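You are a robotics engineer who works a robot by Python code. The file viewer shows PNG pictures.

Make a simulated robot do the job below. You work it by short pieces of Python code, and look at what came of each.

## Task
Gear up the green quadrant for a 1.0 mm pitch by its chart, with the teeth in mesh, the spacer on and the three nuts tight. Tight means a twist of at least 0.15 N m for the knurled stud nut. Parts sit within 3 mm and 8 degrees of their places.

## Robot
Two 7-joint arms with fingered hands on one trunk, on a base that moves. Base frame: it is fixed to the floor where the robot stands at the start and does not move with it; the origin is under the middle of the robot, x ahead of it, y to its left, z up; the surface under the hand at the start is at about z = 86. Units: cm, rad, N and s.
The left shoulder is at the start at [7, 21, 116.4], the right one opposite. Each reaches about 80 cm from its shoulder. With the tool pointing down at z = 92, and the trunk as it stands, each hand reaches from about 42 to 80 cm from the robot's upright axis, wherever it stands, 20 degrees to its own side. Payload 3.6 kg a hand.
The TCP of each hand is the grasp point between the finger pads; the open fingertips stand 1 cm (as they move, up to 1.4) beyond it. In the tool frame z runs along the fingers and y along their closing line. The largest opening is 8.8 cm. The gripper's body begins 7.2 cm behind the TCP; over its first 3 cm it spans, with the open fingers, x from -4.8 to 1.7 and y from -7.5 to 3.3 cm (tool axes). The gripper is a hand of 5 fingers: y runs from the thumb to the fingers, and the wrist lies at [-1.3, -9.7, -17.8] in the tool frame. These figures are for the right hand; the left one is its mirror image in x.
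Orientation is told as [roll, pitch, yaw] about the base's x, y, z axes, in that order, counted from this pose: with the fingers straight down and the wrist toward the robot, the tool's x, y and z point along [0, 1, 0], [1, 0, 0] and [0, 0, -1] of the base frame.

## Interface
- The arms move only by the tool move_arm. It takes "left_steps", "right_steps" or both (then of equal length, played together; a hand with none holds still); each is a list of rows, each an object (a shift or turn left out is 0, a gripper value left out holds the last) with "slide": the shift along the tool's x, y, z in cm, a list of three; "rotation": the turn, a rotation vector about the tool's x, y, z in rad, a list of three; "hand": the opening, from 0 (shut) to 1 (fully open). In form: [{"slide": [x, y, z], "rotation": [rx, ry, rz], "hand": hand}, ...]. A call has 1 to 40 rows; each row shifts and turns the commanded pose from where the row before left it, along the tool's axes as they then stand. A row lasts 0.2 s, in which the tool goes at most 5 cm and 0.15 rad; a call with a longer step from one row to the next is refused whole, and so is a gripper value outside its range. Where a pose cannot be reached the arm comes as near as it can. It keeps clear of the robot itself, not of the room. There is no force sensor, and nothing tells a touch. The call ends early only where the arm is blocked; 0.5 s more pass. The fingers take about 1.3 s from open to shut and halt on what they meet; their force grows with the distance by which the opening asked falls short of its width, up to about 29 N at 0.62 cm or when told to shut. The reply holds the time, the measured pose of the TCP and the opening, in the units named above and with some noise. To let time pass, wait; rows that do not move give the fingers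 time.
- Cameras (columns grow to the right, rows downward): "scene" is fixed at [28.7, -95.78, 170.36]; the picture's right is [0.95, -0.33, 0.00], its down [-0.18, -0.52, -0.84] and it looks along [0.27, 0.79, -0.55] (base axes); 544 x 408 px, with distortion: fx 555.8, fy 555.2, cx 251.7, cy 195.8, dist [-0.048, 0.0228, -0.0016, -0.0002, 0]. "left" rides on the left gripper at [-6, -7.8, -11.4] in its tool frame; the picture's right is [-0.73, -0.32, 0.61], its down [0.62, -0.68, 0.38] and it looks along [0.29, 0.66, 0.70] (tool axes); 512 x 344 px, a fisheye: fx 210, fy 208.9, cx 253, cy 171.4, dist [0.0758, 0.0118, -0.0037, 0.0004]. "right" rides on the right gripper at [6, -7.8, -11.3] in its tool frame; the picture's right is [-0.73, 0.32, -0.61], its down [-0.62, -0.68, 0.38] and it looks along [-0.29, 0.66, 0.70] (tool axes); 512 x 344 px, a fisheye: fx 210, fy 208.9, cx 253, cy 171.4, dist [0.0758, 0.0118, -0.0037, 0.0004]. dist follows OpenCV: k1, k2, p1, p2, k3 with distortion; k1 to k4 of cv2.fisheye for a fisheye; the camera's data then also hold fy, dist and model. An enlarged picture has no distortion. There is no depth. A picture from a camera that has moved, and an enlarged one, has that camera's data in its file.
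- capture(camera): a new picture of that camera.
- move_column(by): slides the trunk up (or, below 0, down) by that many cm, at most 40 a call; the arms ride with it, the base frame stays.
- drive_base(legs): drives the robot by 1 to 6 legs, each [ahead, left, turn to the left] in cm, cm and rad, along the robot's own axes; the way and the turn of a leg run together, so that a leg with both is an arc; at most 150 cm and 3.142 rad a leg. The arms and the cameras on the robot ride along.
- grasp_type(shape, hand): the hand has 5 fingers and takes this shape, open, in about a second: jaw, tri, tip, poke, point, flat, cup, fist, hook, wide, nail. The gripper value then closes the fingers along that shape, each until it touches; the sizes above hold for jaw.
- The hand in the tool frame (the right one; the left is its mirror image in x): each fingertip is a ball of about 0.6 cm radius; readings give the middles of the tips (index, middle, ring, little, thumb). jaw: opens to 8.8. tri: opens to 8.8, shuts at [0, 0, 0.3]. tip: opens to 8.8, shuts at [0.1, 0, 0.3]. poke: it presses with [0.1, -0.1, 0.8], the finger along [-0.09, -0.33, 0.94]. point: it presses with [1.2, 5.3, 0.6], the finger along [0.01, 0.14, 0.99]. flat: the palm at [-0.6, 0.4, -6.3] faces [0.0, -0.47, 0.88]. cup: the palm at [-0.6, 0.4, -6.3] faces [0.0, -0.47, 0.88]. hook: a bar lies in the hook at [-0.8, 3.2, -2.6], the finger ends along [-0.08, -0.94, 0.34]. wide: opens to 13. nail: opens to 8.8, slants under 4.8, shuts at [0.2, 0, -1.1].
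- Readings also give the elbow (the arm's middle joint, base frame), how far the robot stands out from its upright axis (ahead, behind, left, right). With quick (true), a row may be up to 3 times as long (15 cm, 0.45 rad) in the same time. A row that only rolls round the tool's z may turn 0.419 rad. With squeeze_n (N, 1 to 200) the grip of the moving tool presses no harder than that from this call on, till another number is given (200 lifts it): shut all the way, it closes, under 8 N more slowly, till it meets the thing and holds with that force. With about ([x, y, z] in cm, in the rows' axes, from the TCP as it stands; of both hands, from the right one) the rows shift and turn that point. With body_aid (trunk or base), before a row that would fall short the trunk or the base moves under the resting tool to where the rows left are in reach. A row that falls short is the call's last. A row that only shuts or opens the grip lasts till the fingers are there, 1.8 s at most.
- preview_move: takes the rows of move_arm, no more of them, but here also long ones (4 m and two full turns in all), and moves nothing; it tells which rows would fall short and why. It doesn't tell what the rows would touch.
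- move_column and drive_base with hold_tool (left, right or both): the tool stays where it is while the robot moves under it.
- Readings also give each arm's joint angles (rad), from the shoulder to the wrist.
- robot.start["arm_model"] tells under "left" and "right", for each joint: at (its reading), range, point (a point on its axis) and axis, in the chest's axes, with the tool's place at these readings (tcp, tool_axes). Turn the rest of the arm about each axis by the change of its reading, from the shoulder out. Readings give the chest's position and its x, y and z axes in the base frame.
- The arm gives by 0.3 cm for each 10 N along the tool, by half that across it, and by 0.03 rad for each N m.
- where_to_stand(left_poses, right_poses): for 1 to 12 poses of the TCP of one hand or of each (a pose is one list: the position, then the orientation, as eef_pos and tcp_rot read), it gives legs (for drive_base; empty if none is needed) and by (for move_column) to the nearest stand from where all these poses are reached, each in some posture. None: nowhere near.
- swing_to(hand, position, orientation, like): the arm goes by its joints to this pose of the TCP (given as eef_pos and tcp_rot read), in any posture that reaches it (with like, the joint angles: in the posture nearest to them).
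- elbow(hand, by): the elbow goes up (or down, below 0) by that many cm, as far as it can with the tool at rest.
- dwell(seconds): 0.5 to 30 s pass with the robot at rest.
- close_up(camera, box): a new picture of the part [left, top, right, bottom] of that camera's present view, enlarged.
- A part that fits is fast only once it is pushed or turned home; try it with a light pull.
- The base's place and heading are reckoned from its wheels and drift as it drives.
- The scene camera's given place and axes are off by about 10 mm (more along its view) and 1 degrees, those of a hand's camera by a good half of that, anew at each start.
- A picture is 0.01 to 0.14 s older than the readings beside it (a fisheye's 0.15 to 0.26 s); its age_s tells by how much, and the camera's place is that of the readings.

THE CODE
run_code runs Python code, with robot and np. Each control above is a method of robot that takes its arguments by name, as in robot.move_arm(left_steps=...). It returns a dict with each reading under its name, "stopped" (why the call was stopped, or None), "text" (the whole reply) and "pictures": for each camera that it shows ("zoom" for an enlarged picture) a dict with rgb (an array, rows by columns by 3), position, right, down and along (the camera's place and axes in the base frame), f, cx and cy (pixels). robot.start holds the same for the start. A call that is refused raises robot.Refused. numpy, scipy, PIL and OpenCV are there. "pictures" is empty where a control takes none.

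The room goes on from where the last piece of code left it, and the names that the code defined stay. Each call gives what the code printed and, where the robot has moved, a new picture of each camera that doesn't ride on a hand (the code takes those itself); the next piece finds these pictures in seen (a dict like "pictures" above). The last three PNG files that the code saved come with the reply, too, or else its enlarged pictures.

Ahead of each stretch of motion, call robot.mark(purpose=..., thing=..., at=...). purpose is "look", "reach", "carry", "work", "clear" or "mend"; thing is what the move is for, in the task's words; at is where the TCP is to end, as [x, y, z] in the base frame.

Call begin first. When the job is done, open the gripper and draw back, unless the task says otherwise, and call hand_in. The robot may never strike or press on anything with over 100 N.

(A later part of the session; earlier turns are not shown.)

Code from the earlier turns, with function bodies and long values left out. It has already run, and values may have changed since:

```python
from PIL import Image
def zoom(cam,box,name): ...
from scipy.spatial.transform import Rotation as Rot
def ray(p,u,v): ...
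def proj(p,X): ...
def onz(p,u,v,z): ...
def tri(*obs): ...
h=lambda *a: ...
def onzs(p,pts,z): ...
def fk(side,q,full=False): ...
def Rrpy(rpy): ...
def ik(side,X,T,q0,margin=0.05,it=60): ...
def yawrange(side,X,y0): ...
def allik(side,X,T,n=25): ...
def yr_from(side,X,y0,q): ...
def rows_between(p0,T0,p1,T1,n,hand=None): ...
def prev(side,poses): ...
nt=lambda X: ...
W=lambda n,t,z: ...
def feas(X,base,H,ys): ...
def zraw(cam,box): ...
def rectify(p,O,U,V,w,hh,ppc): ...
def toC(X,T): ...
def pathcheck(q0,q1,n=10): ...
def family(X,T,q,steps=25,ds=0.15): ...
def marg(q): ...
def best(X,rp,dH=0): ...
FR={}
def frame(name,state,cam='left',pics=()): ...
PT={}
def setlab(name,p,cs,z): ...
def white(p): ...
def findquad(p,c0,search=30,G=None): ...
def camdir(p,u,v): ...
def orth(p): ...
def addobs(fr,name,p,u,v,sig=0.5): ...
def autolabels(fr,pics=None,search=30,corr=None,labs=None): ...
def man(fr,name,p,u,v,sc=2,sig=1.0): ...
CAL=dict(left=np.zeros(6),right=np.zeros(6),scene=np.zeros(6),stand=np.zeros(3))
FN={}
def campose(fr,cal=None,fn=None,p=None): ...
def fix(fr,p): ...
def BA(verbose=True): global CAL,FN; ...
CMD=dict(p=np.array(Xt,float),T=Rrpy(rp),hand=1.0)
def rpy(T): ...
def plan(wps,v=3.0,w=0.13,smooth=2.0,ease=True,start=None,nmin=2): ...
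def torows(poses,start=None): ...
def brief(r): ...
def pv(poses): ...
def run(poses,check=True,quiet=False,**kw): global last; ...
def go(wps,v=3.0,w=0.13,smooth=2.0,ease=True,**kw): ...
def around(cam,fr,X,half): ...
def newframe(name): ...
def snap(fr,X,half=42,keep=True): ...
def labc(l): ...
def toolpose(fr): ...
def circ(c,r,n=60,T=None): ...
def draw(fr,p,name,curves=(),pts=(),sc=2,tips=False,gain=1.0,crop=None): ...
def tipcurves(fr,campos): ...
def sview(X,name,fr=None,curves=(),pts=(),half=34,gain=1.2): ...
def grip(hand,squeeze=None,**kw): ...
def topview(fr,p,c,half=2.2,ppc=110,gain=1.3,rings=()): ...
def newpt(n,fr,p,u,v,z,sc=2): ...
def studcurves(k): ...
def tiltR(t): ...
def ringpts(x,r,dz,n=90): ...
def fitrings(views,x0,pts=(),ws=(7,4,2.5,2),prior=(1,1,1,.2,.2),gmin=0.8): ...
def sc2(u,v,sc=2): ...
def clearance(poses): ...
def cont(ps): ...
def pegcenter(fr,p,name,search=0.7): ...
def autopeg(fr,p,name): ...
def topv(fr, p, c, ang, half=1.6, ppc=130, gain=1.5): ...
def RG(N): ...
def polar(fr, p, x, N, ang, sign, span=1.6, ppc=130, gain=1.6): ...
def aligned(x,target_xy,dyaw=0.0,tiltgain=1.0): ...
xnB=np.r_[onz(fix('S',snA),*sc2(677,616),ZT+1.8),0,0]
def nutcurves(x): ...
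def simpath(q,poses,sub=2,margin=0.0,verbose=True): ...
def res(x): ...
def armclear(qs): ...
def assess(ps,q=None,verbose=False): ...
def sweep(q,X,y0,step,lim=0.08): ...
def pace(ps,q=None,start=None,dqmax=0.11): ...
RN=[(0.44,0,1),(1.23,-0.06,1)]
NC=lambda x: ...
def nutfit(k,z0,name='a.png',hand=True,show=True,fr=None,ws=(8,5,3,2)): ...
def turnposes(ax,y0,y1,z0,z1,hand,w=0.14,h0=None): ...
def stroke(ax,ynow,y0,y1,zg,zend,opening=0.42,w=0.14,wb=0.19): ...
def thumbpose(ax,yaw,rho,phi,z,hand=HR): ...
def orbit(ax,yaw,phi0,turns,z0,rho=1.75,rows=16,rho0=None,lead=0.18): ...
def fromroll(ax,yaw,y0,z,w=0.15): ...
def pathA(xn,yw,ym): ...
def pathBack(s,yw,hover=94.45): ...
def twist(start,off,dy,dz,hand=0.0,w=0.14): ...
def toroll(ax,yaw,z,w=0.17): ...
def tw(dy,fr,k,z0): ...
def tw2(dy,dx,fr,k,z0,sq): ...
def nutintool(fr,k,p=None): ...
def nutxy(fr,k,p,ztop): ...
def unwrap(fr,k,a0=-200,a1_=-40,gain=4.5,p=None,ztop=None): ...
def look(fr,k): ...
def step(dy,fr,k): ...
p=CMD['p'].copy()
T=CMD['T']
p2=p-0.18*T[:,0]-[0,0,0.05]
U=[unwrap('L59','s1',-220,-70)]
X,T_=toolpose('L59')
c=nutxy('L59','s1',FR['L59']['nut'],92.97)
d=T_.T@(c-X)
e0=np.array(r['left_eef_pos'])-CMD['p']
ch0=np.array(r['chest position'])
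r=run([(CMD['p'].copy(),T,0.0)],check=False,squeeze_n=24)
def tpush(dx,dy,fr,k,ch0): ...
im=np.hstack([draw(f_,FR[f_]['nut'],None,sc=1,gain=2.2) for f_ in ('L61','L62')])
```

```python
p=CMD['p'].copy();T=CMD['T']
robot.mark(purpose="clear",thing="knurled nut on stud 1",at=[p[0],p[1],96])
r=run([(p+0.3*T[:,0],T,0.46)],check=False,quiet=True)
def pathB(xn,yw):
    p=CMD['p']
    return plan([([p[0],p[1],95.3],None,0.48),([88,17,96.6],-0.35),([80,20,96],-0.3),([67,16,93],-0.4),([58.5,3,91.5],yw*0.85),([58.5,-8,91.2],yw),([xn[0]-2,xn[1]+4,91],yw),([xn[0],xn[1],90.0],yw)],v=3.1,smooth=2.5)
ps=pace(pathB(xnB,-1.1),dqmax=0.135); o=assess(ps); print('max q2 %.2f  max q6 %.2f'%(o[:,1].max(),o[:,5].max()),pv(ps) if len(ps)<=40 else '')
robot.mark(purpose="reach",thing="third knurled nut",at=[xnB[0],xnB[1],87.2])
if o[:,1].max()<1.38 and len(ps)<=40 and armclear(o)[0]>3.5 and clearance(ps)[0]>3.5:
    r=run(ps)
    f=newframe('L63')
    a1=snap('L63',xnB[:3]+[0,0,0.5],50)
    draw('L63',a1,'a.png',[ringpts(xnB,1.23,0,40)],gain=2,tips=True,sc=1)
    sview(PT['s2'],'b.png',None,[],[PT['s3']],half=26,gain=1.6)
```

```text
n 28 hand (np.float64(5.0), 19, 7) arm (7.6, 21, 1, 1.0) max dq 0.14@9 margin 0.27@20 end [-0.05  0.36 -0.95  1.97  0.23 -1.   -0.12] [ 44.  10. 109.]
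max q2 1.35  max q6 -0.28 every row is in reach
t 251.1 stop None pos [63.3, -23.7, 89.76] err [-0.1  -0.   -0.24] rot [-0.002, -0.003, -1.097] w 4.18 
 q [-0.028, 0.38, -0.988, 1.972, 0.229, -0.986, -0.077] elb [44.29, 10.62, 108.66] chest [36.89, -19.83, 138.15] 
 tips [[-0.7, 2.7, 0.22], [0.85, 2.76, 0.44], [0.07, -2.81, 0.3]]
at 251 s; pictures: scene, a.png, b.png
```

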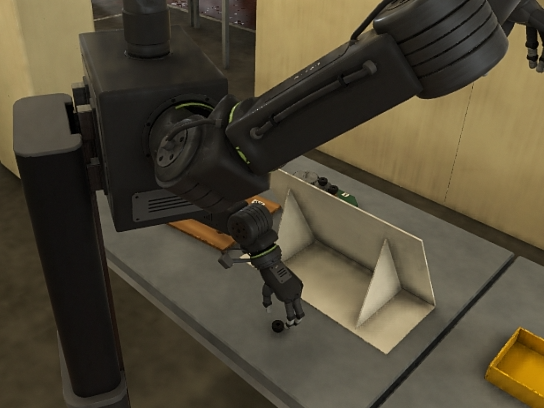

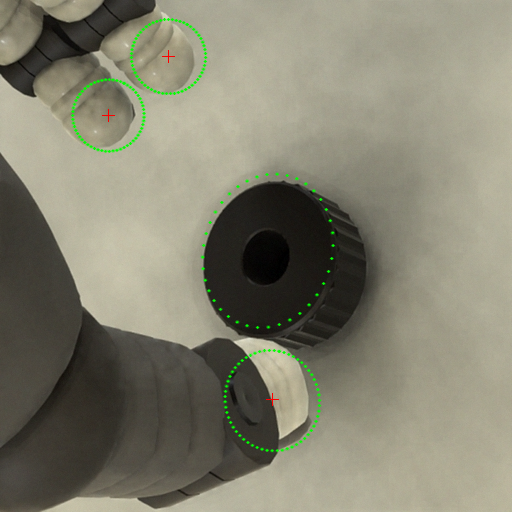

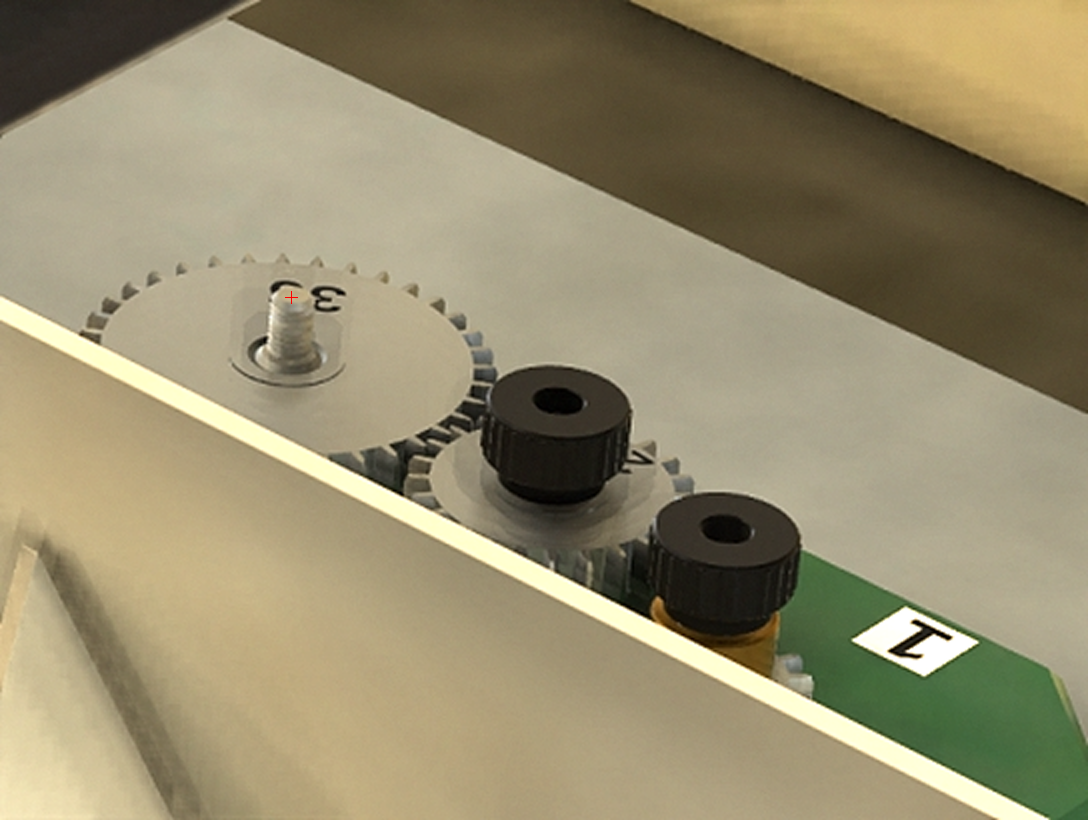

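```python
X,T=toolpose('L63')
X0=onz(fix('L63',a1),265,256,87.5)
xn=fitrings([('L63',a1,RN)],np.r_[X0,0,0],ws=(5,3,2),prior=(2,2,2,.0005,.0005),gmin=2); print(xn[:3]-X,X0-X)
c=(xn[:3]+X0)/2; d=c-0.08*T[:,1]-X
tgt=CMD['p']+d; tgt[2]=CMD['p'][2]+d[2]-0.5; print(tgt)
tgt[2]=np.clip(tgt[2],87.1,87.3)
ps=plan([([tgt[0],tgt[1],89.1],None),(tgt,None)],v=0.9,smooth=0.3)
ps+=[(ps[-1][0].copy(),ps[-1][1],0.0)]
r=run(ps,squeeze_n=12)
f=newframe('L64'); a1=snap('L64',c,45)
draw('L64',a1,'a.png',gain=2,sc=1)
s=PT['s3'];p0=CMD['p'].copy();yw=-1.1
ps=plan([(p0+[0,0,1.8],None)],v=0.9,ease=False)
ps+=plan([([p0[0]-2.5,p0[1]+5,91.3],yw),([58.5,-8,91.6],yw),([58.5,3,92],yw*0.85),([67,16,93.8],-0.4),([80,22,96.3],0.0),([s[0]-2.5,s[1],95.8],0.25),([s[0]-0.1,s[1],94.4],0.3)],v=3.0,smooth=2.5,start=cont(ps))
ps=pace(ps,dqmax=0.135); o=assess(ps); print('max q2 %.2f  max q6 %.2f'%(o[:,1].max(),o[:,5].max()))
if 1.4<r['left_gripper_width']<2.2 and o[:,1].max()<1.4 and len(ps)<=40 and armclear(o)[0]>3.5 and clearance(ps)[0]>3.5:
    robot.mark(purpose="carry",thing="third knurled nut to stud 3",at=[s[0],s[1],93.2])
    r=run(ps)
    f=newframe('L65'); X,T=toolpose('L65')
    a1=snap('L65',X+[0,0,-1.0],52); a2=snap('L65',labc('q1'),35); a3=snap('L65',labc('q2'),30)
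    draw('L65',a1,'b.png',[],[PT['s3']],gain=1.8)
    s65=sview(PT['s3']+[0,0,1.],'c.png',None,[],[PT['s3']],half=26,gain=1.8)
```

```text
fit [ 63.221 -23.48   87.76   -0.     -0.   ] inl 94 / 166
[-0.079  0.22  -2.   ] [ 0.08   0.135 -2.26 ]
[ 63.364 -23.452  87.37 ]
t 254.0 stop None pos [63.36, -23.4, 87.25] err [-0.    0.05 -0.05] rot [-0.002, -0.003, -1.097] w 1.59 
 q [-0.031, 0.38, -0.993, 1.88, 0.237, -0.894, -0.096] elb [44.29, 10.62, 108.66] chest [36.89, -19.83, 138.15] 
 tips [[-0.69, 1.5, 0.44], [0.82, 1.19, 0.28], [0.14, -1.63, 0.32]]
n 28 hand (np.float64(5.0), 14, 5) arm (7.5, 7, 1, 1.0) max dq 0.14@19 margin 0.24@16 end [ 0.29  0.84 -0.43  1.4   0.54 -0.85  0.6 ] [ 52.  23. 118.]
max q2 1.36  max q6 -0.26
t 260.9 stop None pos [90.6, 23.07, 94.21] err [ 0.07 -0.   -0.19] rot [-0.002, 0.003, 0.3] w 1.47 
 q [0.286, 0.838, -0.426, 1.396, 0.538, -0.855, 0.595] elb [52.05, 23.07, 118.26] chest [37.07, -19.53, 138.0] 
 tips [[-0.71, 1.55, 0.38], [0.79, 1.16, 0.26], [-0.02, -1.59, 0.36]]
at 261 s; pictures: scene, a.png, b.png, c.png
```

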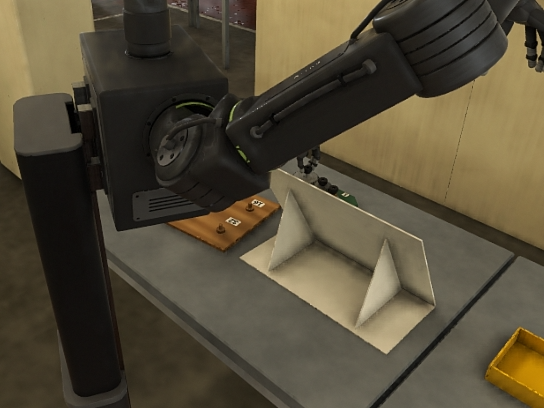

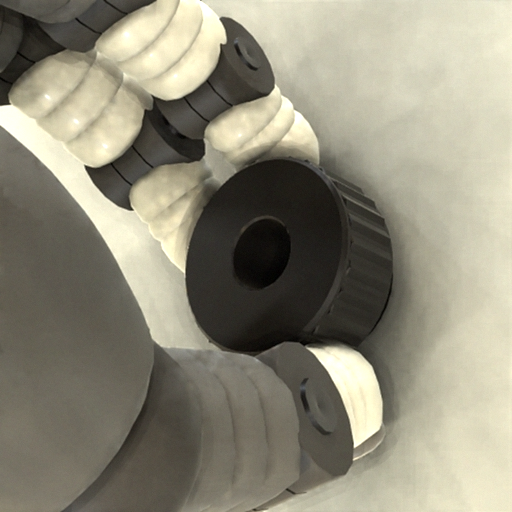

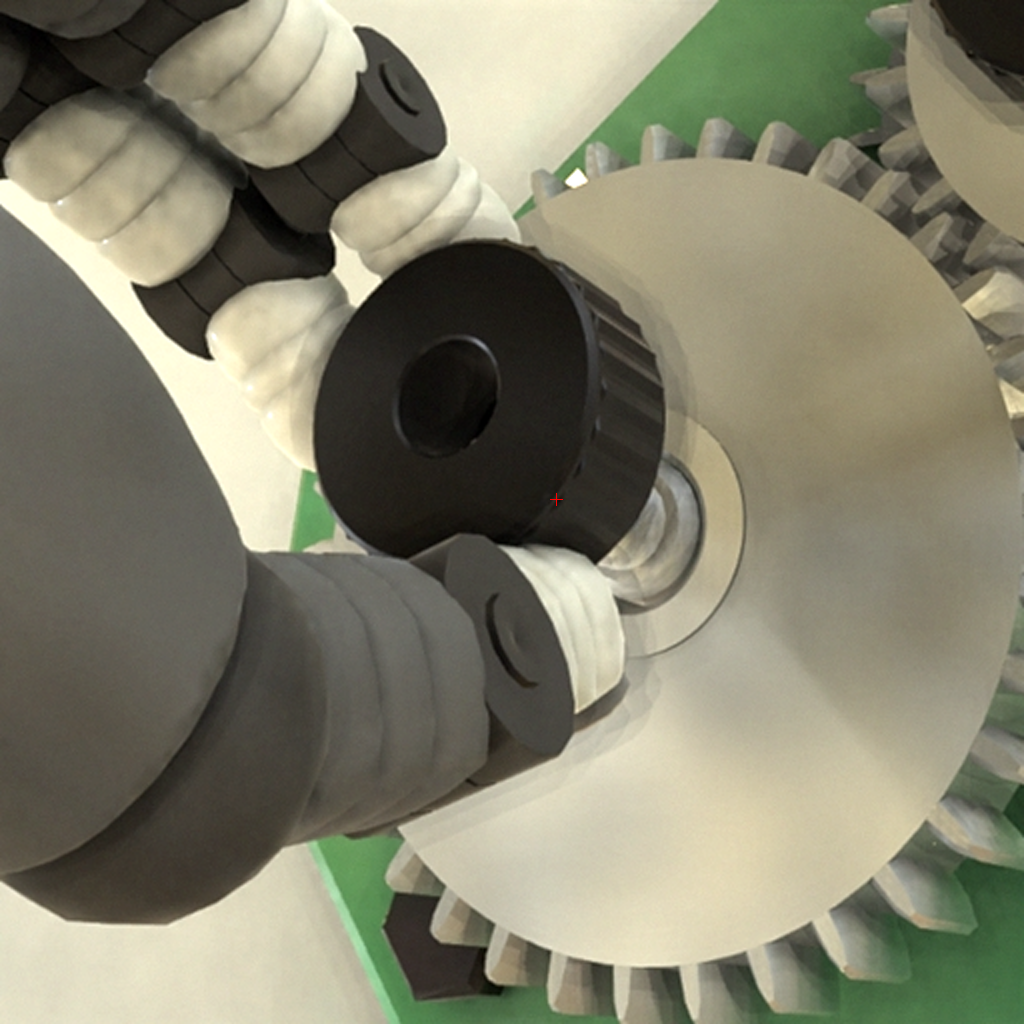

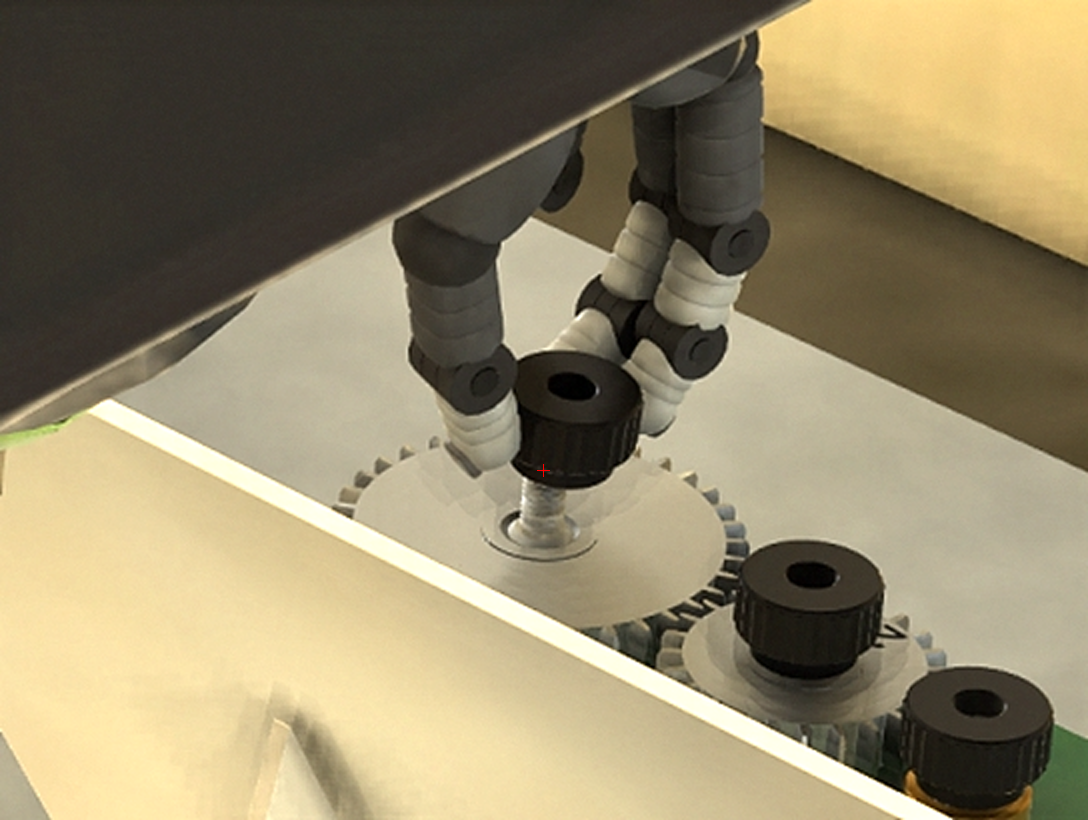

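```python
print(autolabels('L65',pics=[a2,a3],search=25,corr=lambda p:fix('L65',p),labs=['q1','q2']))
man('L65','q3_0',a1,579,168,sig=1.2)
BA(False);print(FN['L65'],CAL['left'],PT['s3']);zq=PT['q1_0'][2];X,T=toolpose('L65')
xd=fitrings([('L65',a1,RG(36)[:1])],np.r_[PT['s3'][:2],zq+3.37,0,0],ws=(6,4,2.5,2),prior=(1,1,.002,.002,.002));print('gear 36 vs stud',xd[:3]-PT['s3'])
X0,e=tri((fix('L65',a1),*sc2(447,396)),(fix('S',s65),*sc2(572,385)));print(X0,e)
x2=fitrings([('L65',a1,RN),('S',s65,RN)],np.r_[X0,0,0],ws=(4,3,2,1.5),prior=(1,1,1,.05,.05),gmin=1.5)
print('offset',x2[:3]-PT['s3'],'tcp',X,CMD['p'],T.T@(x2[:3]-X))
im=np.hstack([draw('L65',a1,None,NC(x2)+studcurves('s3')[:2],gain=2.2,crop=(260,190,820,690)),draw('S',s65,None,NC(x2),[PT['s3'],[*PT['s3'][:2],x2[2]]],sc=4,gain=2.2,crop=(880,640,1380,1140))]);Image.fromarray(im).save('a.png')
```

```text
{'q1': 4, 'q2': 2}
[ 0.025  0.066 -0.112  0.002  0.001 -0.001] [-0.117  0.018  0.508 -0.005 -0.003  0.007] [90.635 23.067 92.54 ]
fit [90.623 23.08  91.363 -0.     0.001] inl 68 / 72
gear 36 vs stud [-0.013  0.013 -1.177]
[90.86 22.69 94.46] [0.01, 0.01]
fit [90.868 22.728 94.419  0.08   0.007] inl 223 / 261
offset [ 0.233 -0.339  1.879] tcp [90.625 23.136 94.098] [90.534 23.074 94.4  ] [-0.462  0.112 -0.321]
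at 261 s; pictures: a.png
```

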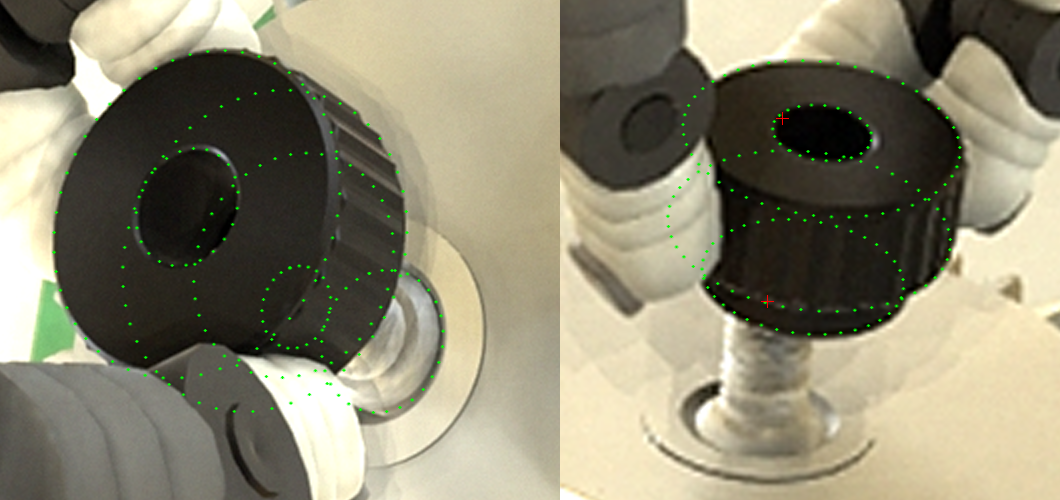

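```python
pa,Ta=aligned(x2,PT['s3'],0.0,0.9); print(pa,rpy(Ta))
off3=T.T@(x2[:3]-X)
ps=plan([(pa,Ta)],v=0.3,w=0.04,ease=False,nmin=2)
ps+=plan([(pa+[0,0,-0.7],Ta)],v=0.24,ease=False,start=cont(ps))
r=run(ps)
newframe('L66'); x=nutfit('s3',93.8,fr='L66',ws=(12,8,5,3,2))
```

```text
[90.301 23.411 94.373] [-0.071  0.015  0.299]
t 262.2 stop None pos [90.49, 23.51, 93.75] err [0.19 0.1  0.08] rot [-0.07, 0.012, 0.298] w 1.53 
 q [0.269, 0.85, -0.408, 1.361, 0.648, -0.792, 0.545] elb [51.94, 23.59, 118.53] chest [37.08, -19.54, 138.0] 
 tips [[-0.71, 1.55, 0.38], [0.79, 1.16, 0.26], [0.05, -1.57, 0.19]]
fit [90.534 23.067 94.132 -0.016 -0.001] inl 138 / 161
nut top above stud tip 1.592  gap to seat 1.268
at 262 s; pictures: scene, a.png
```

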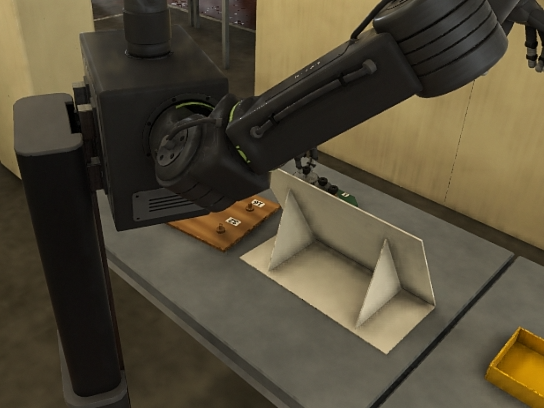

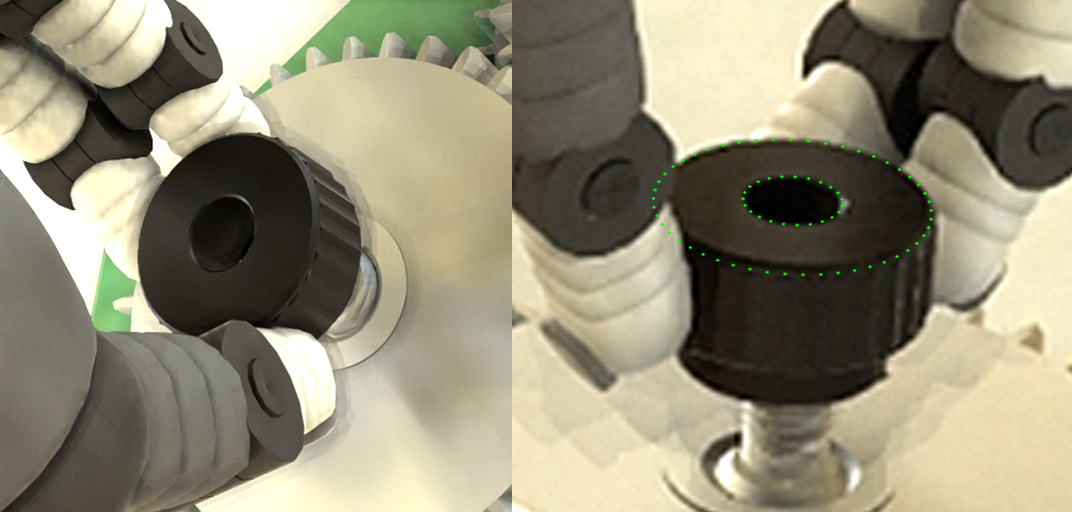

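```python
X,T=toolpose('L66')
a1=snap('L66',X+[0,0,-0.6],52); a2=snap('L66',labc('q1'),35); a3=snap('L66',labc('q2'),30)
print(autolabels('L66',pics=[a2,a3],search=25,corr=lambda p:fix('L66',p),labs=['q1','q2']))
BA(False);print(FN['L66'],PT['s3']);X,T=toolpose('L66')
s66=sview(PT['s3']+[0,0,1.],None,None,half=26)
xd=fitrings([('L66',a1,RG(36)[:1])],np.r_[PT['s3'][:2],zq+3.37,0,0],ws=(6,4,2.5,2),prior=(1,1,.002,.002,.002));print('gear 36 vs stud',xd[:3]-PT['s3'])
x3=fitrings([('L66',a1,RN),('S',s66,RN)],np.r_[90.6,23.15,94.05,0,0],ws=(12,8,4,3,2,1.5),prior=(1,1,1,.05,.05),gmin=1.5)
bot=x3[:3]-1.58*tiltR(x3[3:5])[:,2]
print('offset top',x3[:3]-PT['s3'],'bottom',bot-PT['s3'],'tcp',X,CMD['p'],T.T@(x3[:3]-X))
im=np.hstack([draw('L66',a1,None,NC(x3)+studcurves('s3')[:2],gain=2.2,crop=(260,210,820,710)),draw('S',s66,None,NC(x3),[PT['s3'],[*PT['s3'][:2],x3[2]]],sc=4,gain=2.2,crop=(840,640,1340,1140))]);Image.fromarray(im).save('a.png')
```

```text
{'q1': 4, 'q2': 2}
[-0.054 -0.116  0.012 -0.     0.    -0.001] [90.635 23.081 92.498]
fit [90.626 23.117 91.313 -0.     0.   ] inl 64 / 67
gear 36 vs stud [-0.009  0.036 -1.186]
fit [90.548 23.099 94.06  -0.021 -0.02 ] inl 242 / 264
offset top [-0.087  0.018  1.562] bottom [-0.055 -0.015 -0.017] tcp [90.436 23.394 93.762] [90.301 23.411 93.673] [-0.335  0.017 -0.276]
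at 262 s; pictures: a.png
```

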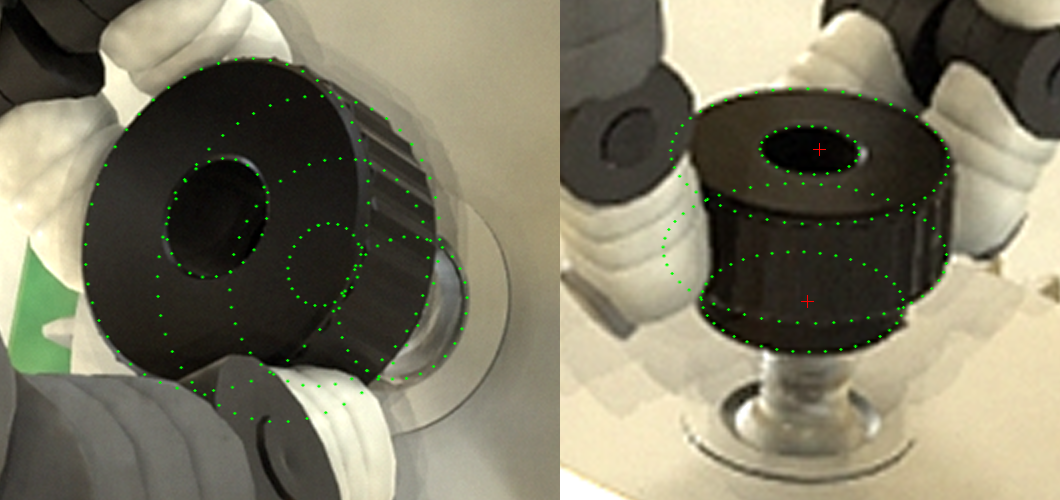

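```python
print(RN, RG)
print(list(FR['L66'].keys()), len(FR['L66']['pics']), FN.get('L66'))
newframe('L67')
hp=snap('L67',x3[:3]-[0,0,0.8],42,keep=False)
sp=around('scene','S',PT['s3']+[0,0,0.7],26)
im1=draw('L67',hp,None,[],sc=2,gain=2.2)
im2=draw('S',sp,None,NC(x3)[:2],sc=2,gain=2.2)
print(im1.shape,im2.shape)
Image.fromarray(im1).save('a.png');Image.fromarray(im2).save('b.png')
Image.fromarray(FR['L67']['full']['rgb']).resize((1024,688)).save('c.png')
```

```text
[(0.44, 0, 1), (1.23, -0.06, 1)] <function RG at 0x7ff27a588400>
['state', 'cam', 'pics', 'full', 'B', 'nut'] 4 [-0.054 -0.116  0.012 -0.     0.    -0.001]
(1024, 1024, 3) (820, 1088, 3)
at 262 s; pictures: a.png, b.png, c.png
```

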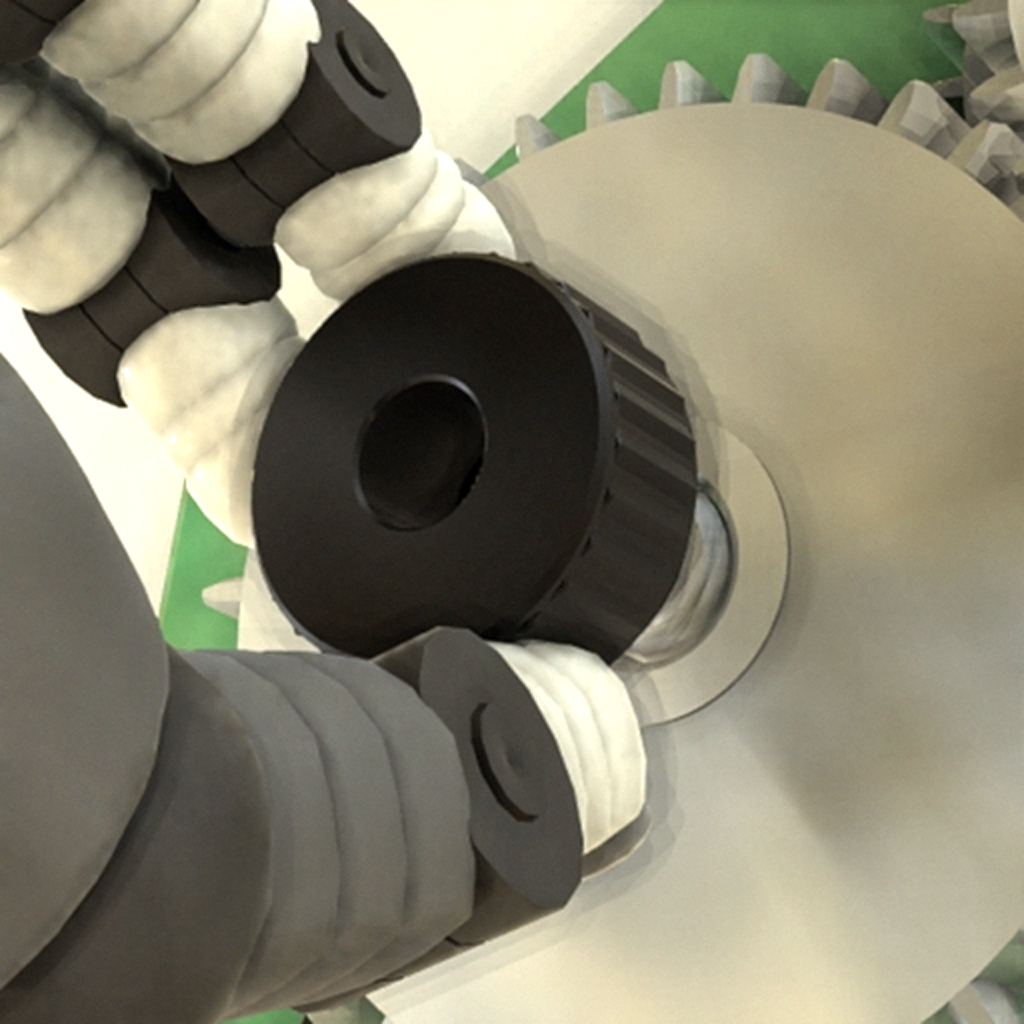

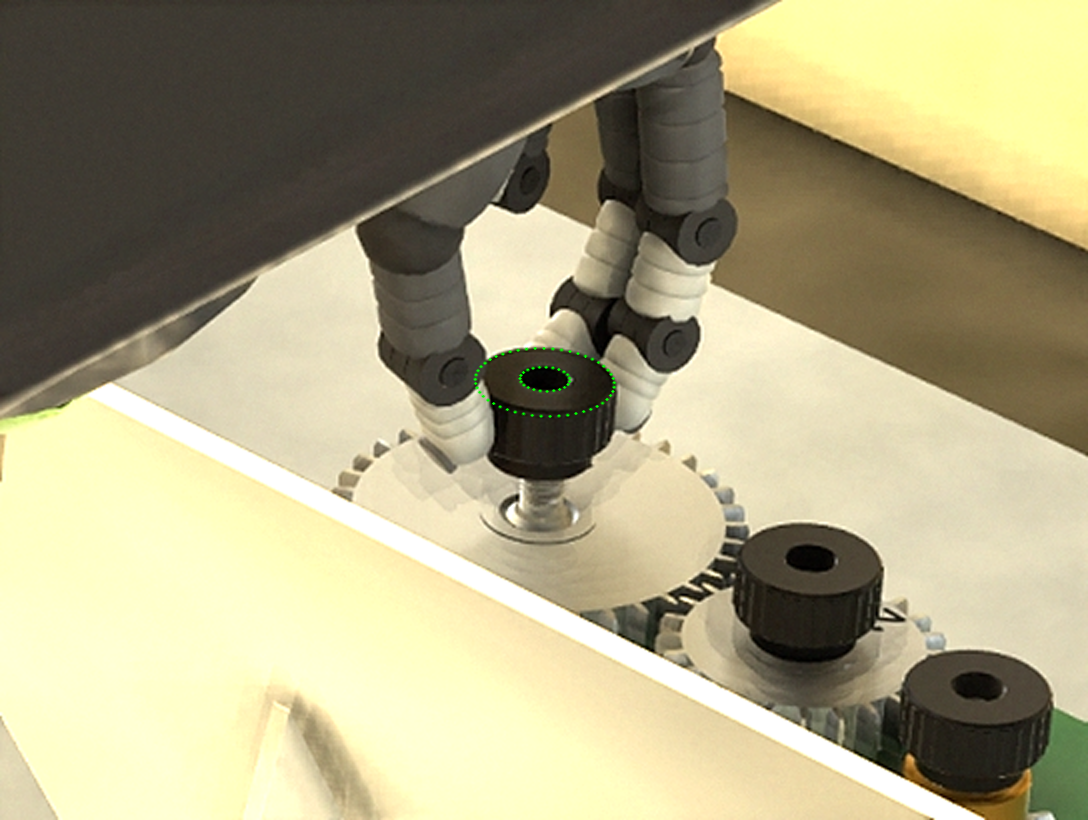

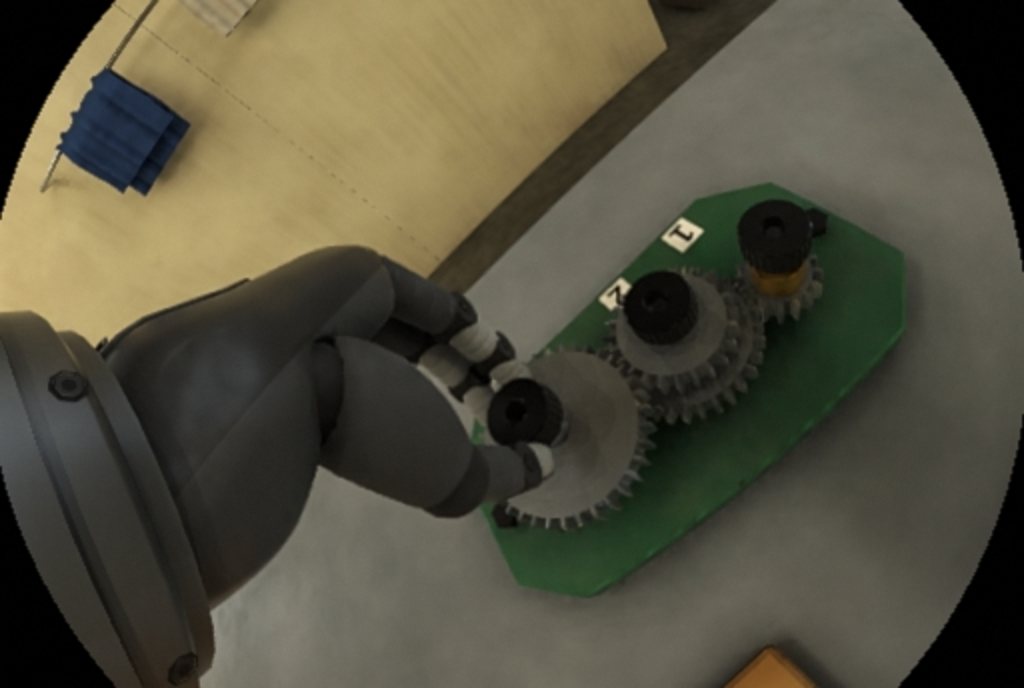

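```python
hp=FR['L66']['nut']
zg=PT['q1_0'][2]+3.37
c=np.r_[PT['s3'][:2],zg]
cv=[circ(c,r) for r in (0.6,1.0,3.35)]+list(NC(x3))
draw('L66',hp,'a.png',cv,sc=2,gain=2.2)
sp=around('scene','S',PT['s3']+[0,0,0],15)
draw('S',sp,'b.png',cv+[circ(PT['s3']-[0,0,0.3],0.4),circ(PT['s3']-[0,0,0.8],0.4)],sc=2,gain=2.0)
```

```text
at 262 s; pictures: a.png, b.png
```

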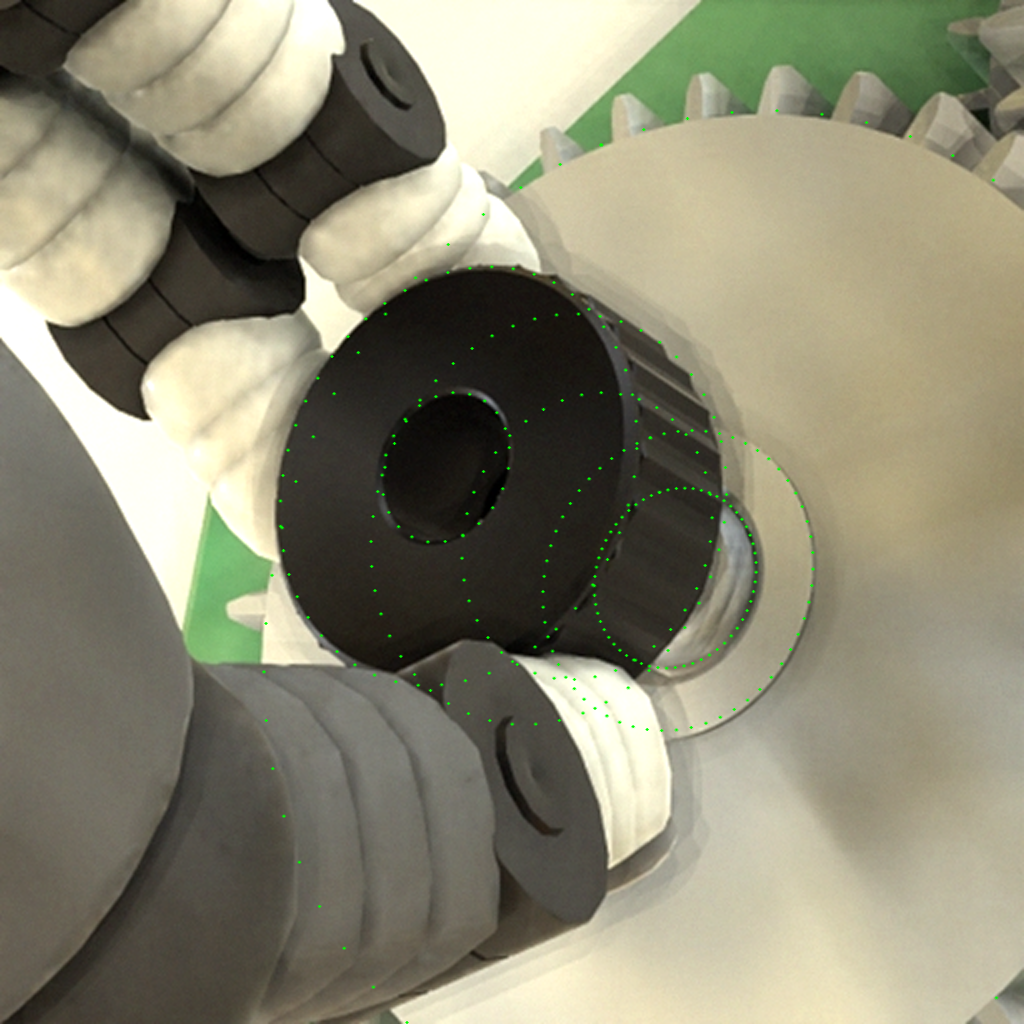

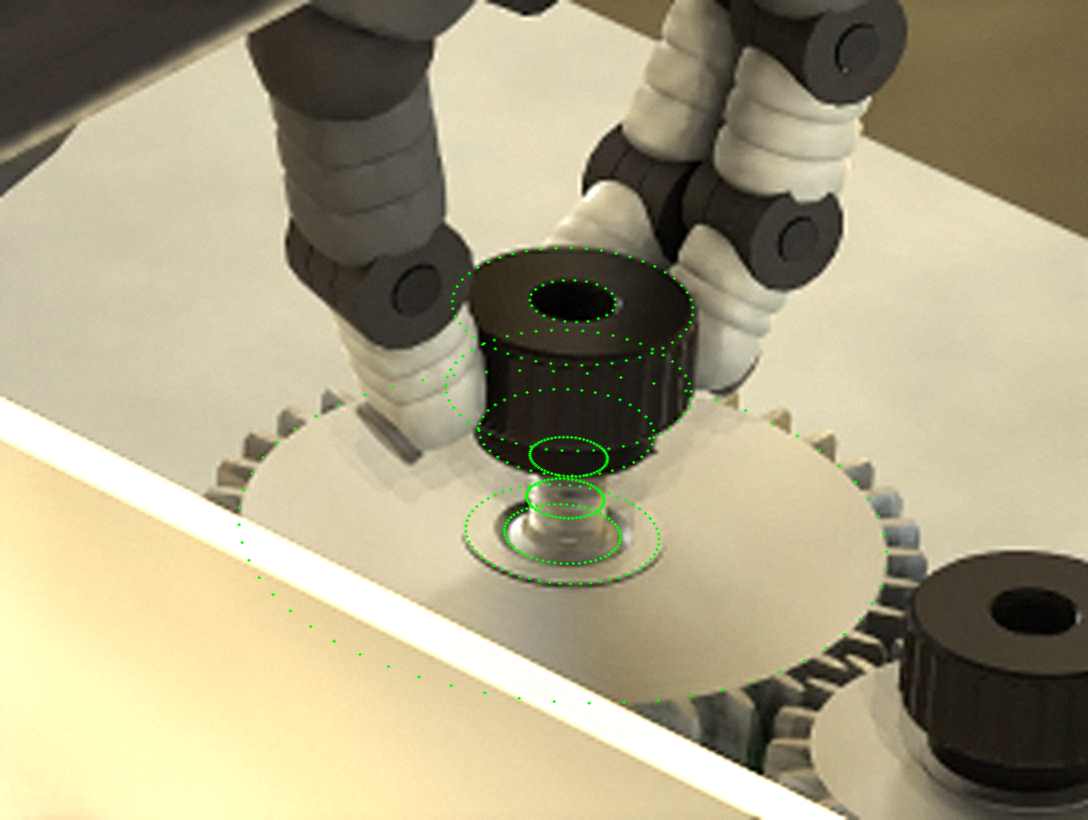

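```python
sp=around('scene','S',PT['s3']+[0,0,0],26)
g0=np.r_[PT['s3'][:2],zg,0,0]
xg=fitrings([('S',sp,RG(36)),('L66',hp,RG(36))],g0,ws=(5,3,2,1.5),prior=(1,1,1,.001,.001))
xg2=fitrings([('L66',hp,RG(36))],g0,ws=(5,3,2,1.5),prior=(1,1,.001,.001,.001))
xg3=fitrings([('S',sp,RG(36))],g0,ws=(5,3,2,1.5),prior=(1,1,.001,.001,.001))
print((xg-g0).round(3),(xg2-g0).round(3),(xg3-g0).round(3))
xn=fitrings([('S',sp,RN),('L66',hp,RN)],x3,ws=(4,3,2))
print('top',(xn[:3]-PT['s3']).round(3),'bottom',(xn[:3]-1.55*tiltR(xn[3:])[:,2]-PT['s3']).round(3),xn[3:])
X,T=toolpose('L66'); print('tool pose',X.round(3),'CMD',CMD['p'].round(3),'diff',(X-CMD['p']).round(3))
for fr in ['L63','L64','L65','L66']:
    if fr in FR:
        X,T=toolpose(fr); print(fr,X.round(3),FR[fr]['state']['left_eef_pos'],FR[fr]['state']['chest position'],FR[fr]['state']['left_fingertips'][0],FR[fr]['state']['left_fingertips'][4],FN.get(fr))
```

```text
fit [90.652 23.128 91.246  0.004 -0.006] inl 244 / 316
fit [90.637 23.12  91.27   0.001 -0.006] inl 112 / 132
fit [90.658 23.103 91.27   0.038 -0.   ] inl 137 / 188
[ 0.017  0.047 -0.023  0.004 -0.006] [ 0.002  0.039  0.     0.001 -0.006] [ 0.023  0.022 -0.     0.038 -0.   ]
fit [90.555 23.106 94.053 -0.008 -0.017] inl 214 / 286
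top [-0.08   0.025  1.554] bottom [-0.053  0.012  0.004] [-0.008 -0.017]
tool pose [90.436 23.394 93.762] CMD [90.301 23.411 93.673] diff [ 0.135 -0.016  0.089]
L63 [ 63.3  -23.7   89.76] [63.3, -23.7, 89.76] [36.89, -19.83, 138.15] [-0.7, 2.7, 0.22] [0.07, -2.81, 0.3] None
L64 [ 63.36 -23.4   87.25] [63.36, -23.4, 87.25] [36.89, -19.83, 138.15] [-0.69, 1.5, 0.44] [0.14, -1.63, 0.32] None
L65 [90.632 23.145 94.092] [90.6, 23.07, 94.21] [37.07, -19.53, 138.0] [-0.71, 1.55, 0.38] [-0.02, -1.59, 0.36] [ 0.032  0.075 -0.118  0.002  0.001 -0.001]
L66 [90.436 23.394 93.762] [90.49, 23.51, 93.75] [37.08, -19.54, 138.0] [-0.71, 1.55, 0.38] [0.05, -1.57, 0.19] [-0.054 -0.116  0.012 -0.     0.    -0.001]
at 262 s; pictures: 507_zoom.png
```

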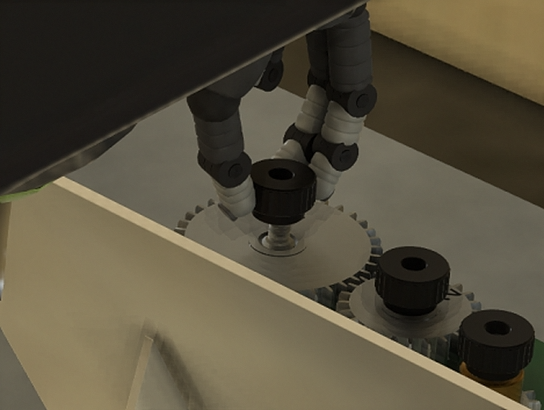

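```python
S3=PT['s3']+[0.012,0.03,0]
robot.mark(purpose='mend',thing='third nut onto stud 3',at=[90.38,23.43,93.1])
p0=CMD['p'].copy();T0=CMD['T'].copy()
ps=[(p0+[0.0,0,0.25],T0,0.0),(p0+[0.08,0.02,0.42],T0,0.0)]
r=run(ps)
def stereo(fr,x0):
    newframe(fr)
    for l in ('q1','q2'):
        snap(fr,np.mean([PT[f'{l}_{i}'] for i in range(4)],0),30)
    FR[fr]['nut']=snap(fr,x0[:3]-[0,0,0.8],50,keep=False); FR[fr]['sp']=around('scene','S',PT['s3']+[0,0,0],26)
stereo('L68',x3)
```

```text
t 262.9 stop None pos [90.37, 23.47, 94.07] err [-0.01  0.04 -0.02] rot [-0.07, 0.012, 0.298] w 1.53 
 q [0.271, 0.853, -0.407, 1.372, 0.648, -0.803, 0.548] elb [51.93, 23.64, 118.49] chest [37.07, -19.53, 138.0] 
 tips [[-0.73, 1.53, 0.33], [0.79, 1.16, 0.26], [0.11, -1.54, 0.18]]
at 263 s; pictures: scene, 512_zoom.png, 513_zoom.png, 514_zoom.png
```

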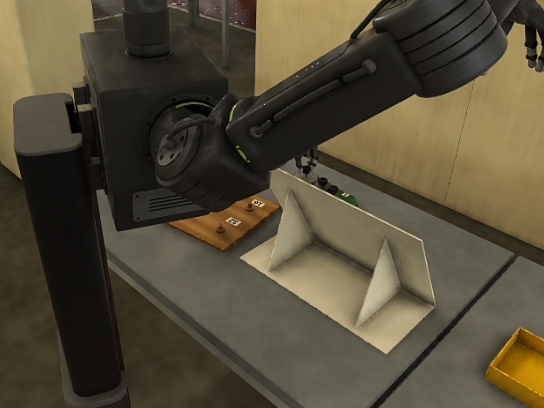

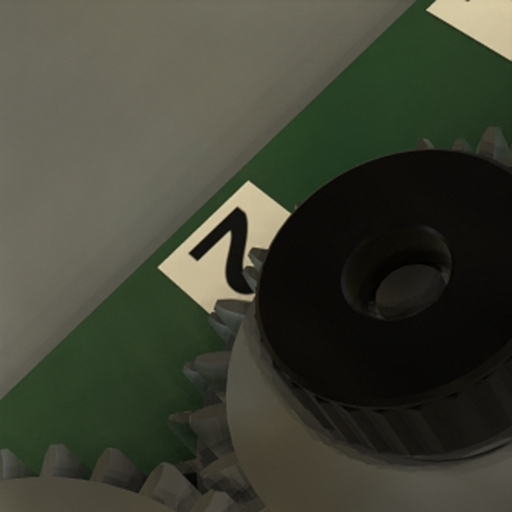

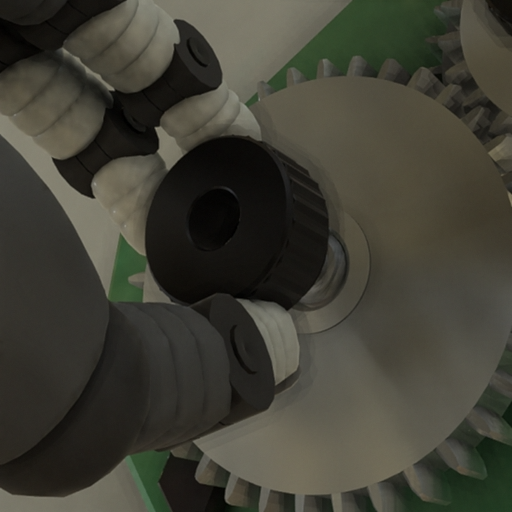

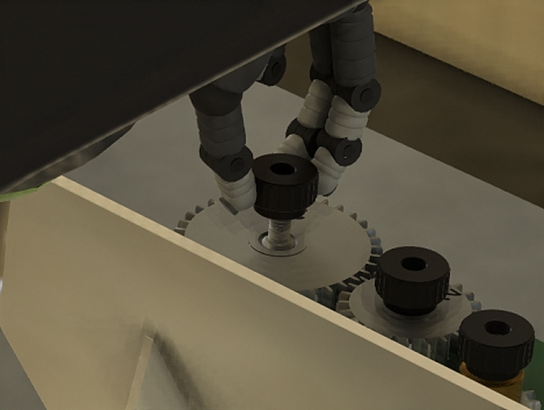

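```python
def relfit(fr,x0,lab=True):
    if lab:
        print(autolabels(fr,labs=['q1','q2'])); BA(False)
    hp=FR[fr]['nut']; sp=FR[fr]['sp']
    # refine the hand frame by gear 36's rings
    gref=np.r_[90.652,23.128,91.246,0.004,-0.006]
    xg=fitrings([(fr,hp,RG(36))],gref,ws=(8,5,3,2,1.5),prior=(1,1,1,.001,.001))
    print('gear shift seen by hand cam',(xg-gref)[:3].round(3),'FN',FN.get(fr))
    xn=fitrings([('S',sp,RN),(fr,hp,RN)],x0,ws=(8,5,3,2))
    print('top',(xn[:3]-S3).round(3),'bottom',(xn[:3]-1.55*tiltR(xn[3:])[:,2]-S3).round(3),xn[3:].round(3))
    im1=draw(fr,hp,None,list(NC(xn))+[ringpts(gref,r_,dz) for r_,dz in RG(36)],sc=2,gain=2.2)
    Image.fromarray(im1).save('a.png')
    u,v=(proj(fix('S',sp),xn[:3])+.5)*4; u=int(u);v=int(v)
    draw('S',sp,'b.png',list(NC(xn)),sc=4,gain=2.2,crop=(u-350,v-250,u+350,v+400))
    return xn
x4=relfit('L68',x3+[0.08,0.02,0.2,0,0])
```

```text
{'q1': 4, 'q2': 2}
fit [90.606 23.097 91.312 -0.002 -0.001] inl 151 / 179
gear shift seen by hand cam [-0.046 -0.031  0.066] FN [-0.11  -0.01  -0.137 -0.001  0.001  0.001]
fit [90.459 22.999 94.359 -0.028 -0.004] inl 157 / 272
top [-0.188 -0.112  1.861] bottom [-0.182 -0.155  0.311] [-0.028 -0.004]
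at 263 s; pictures: a.png, b.png
```

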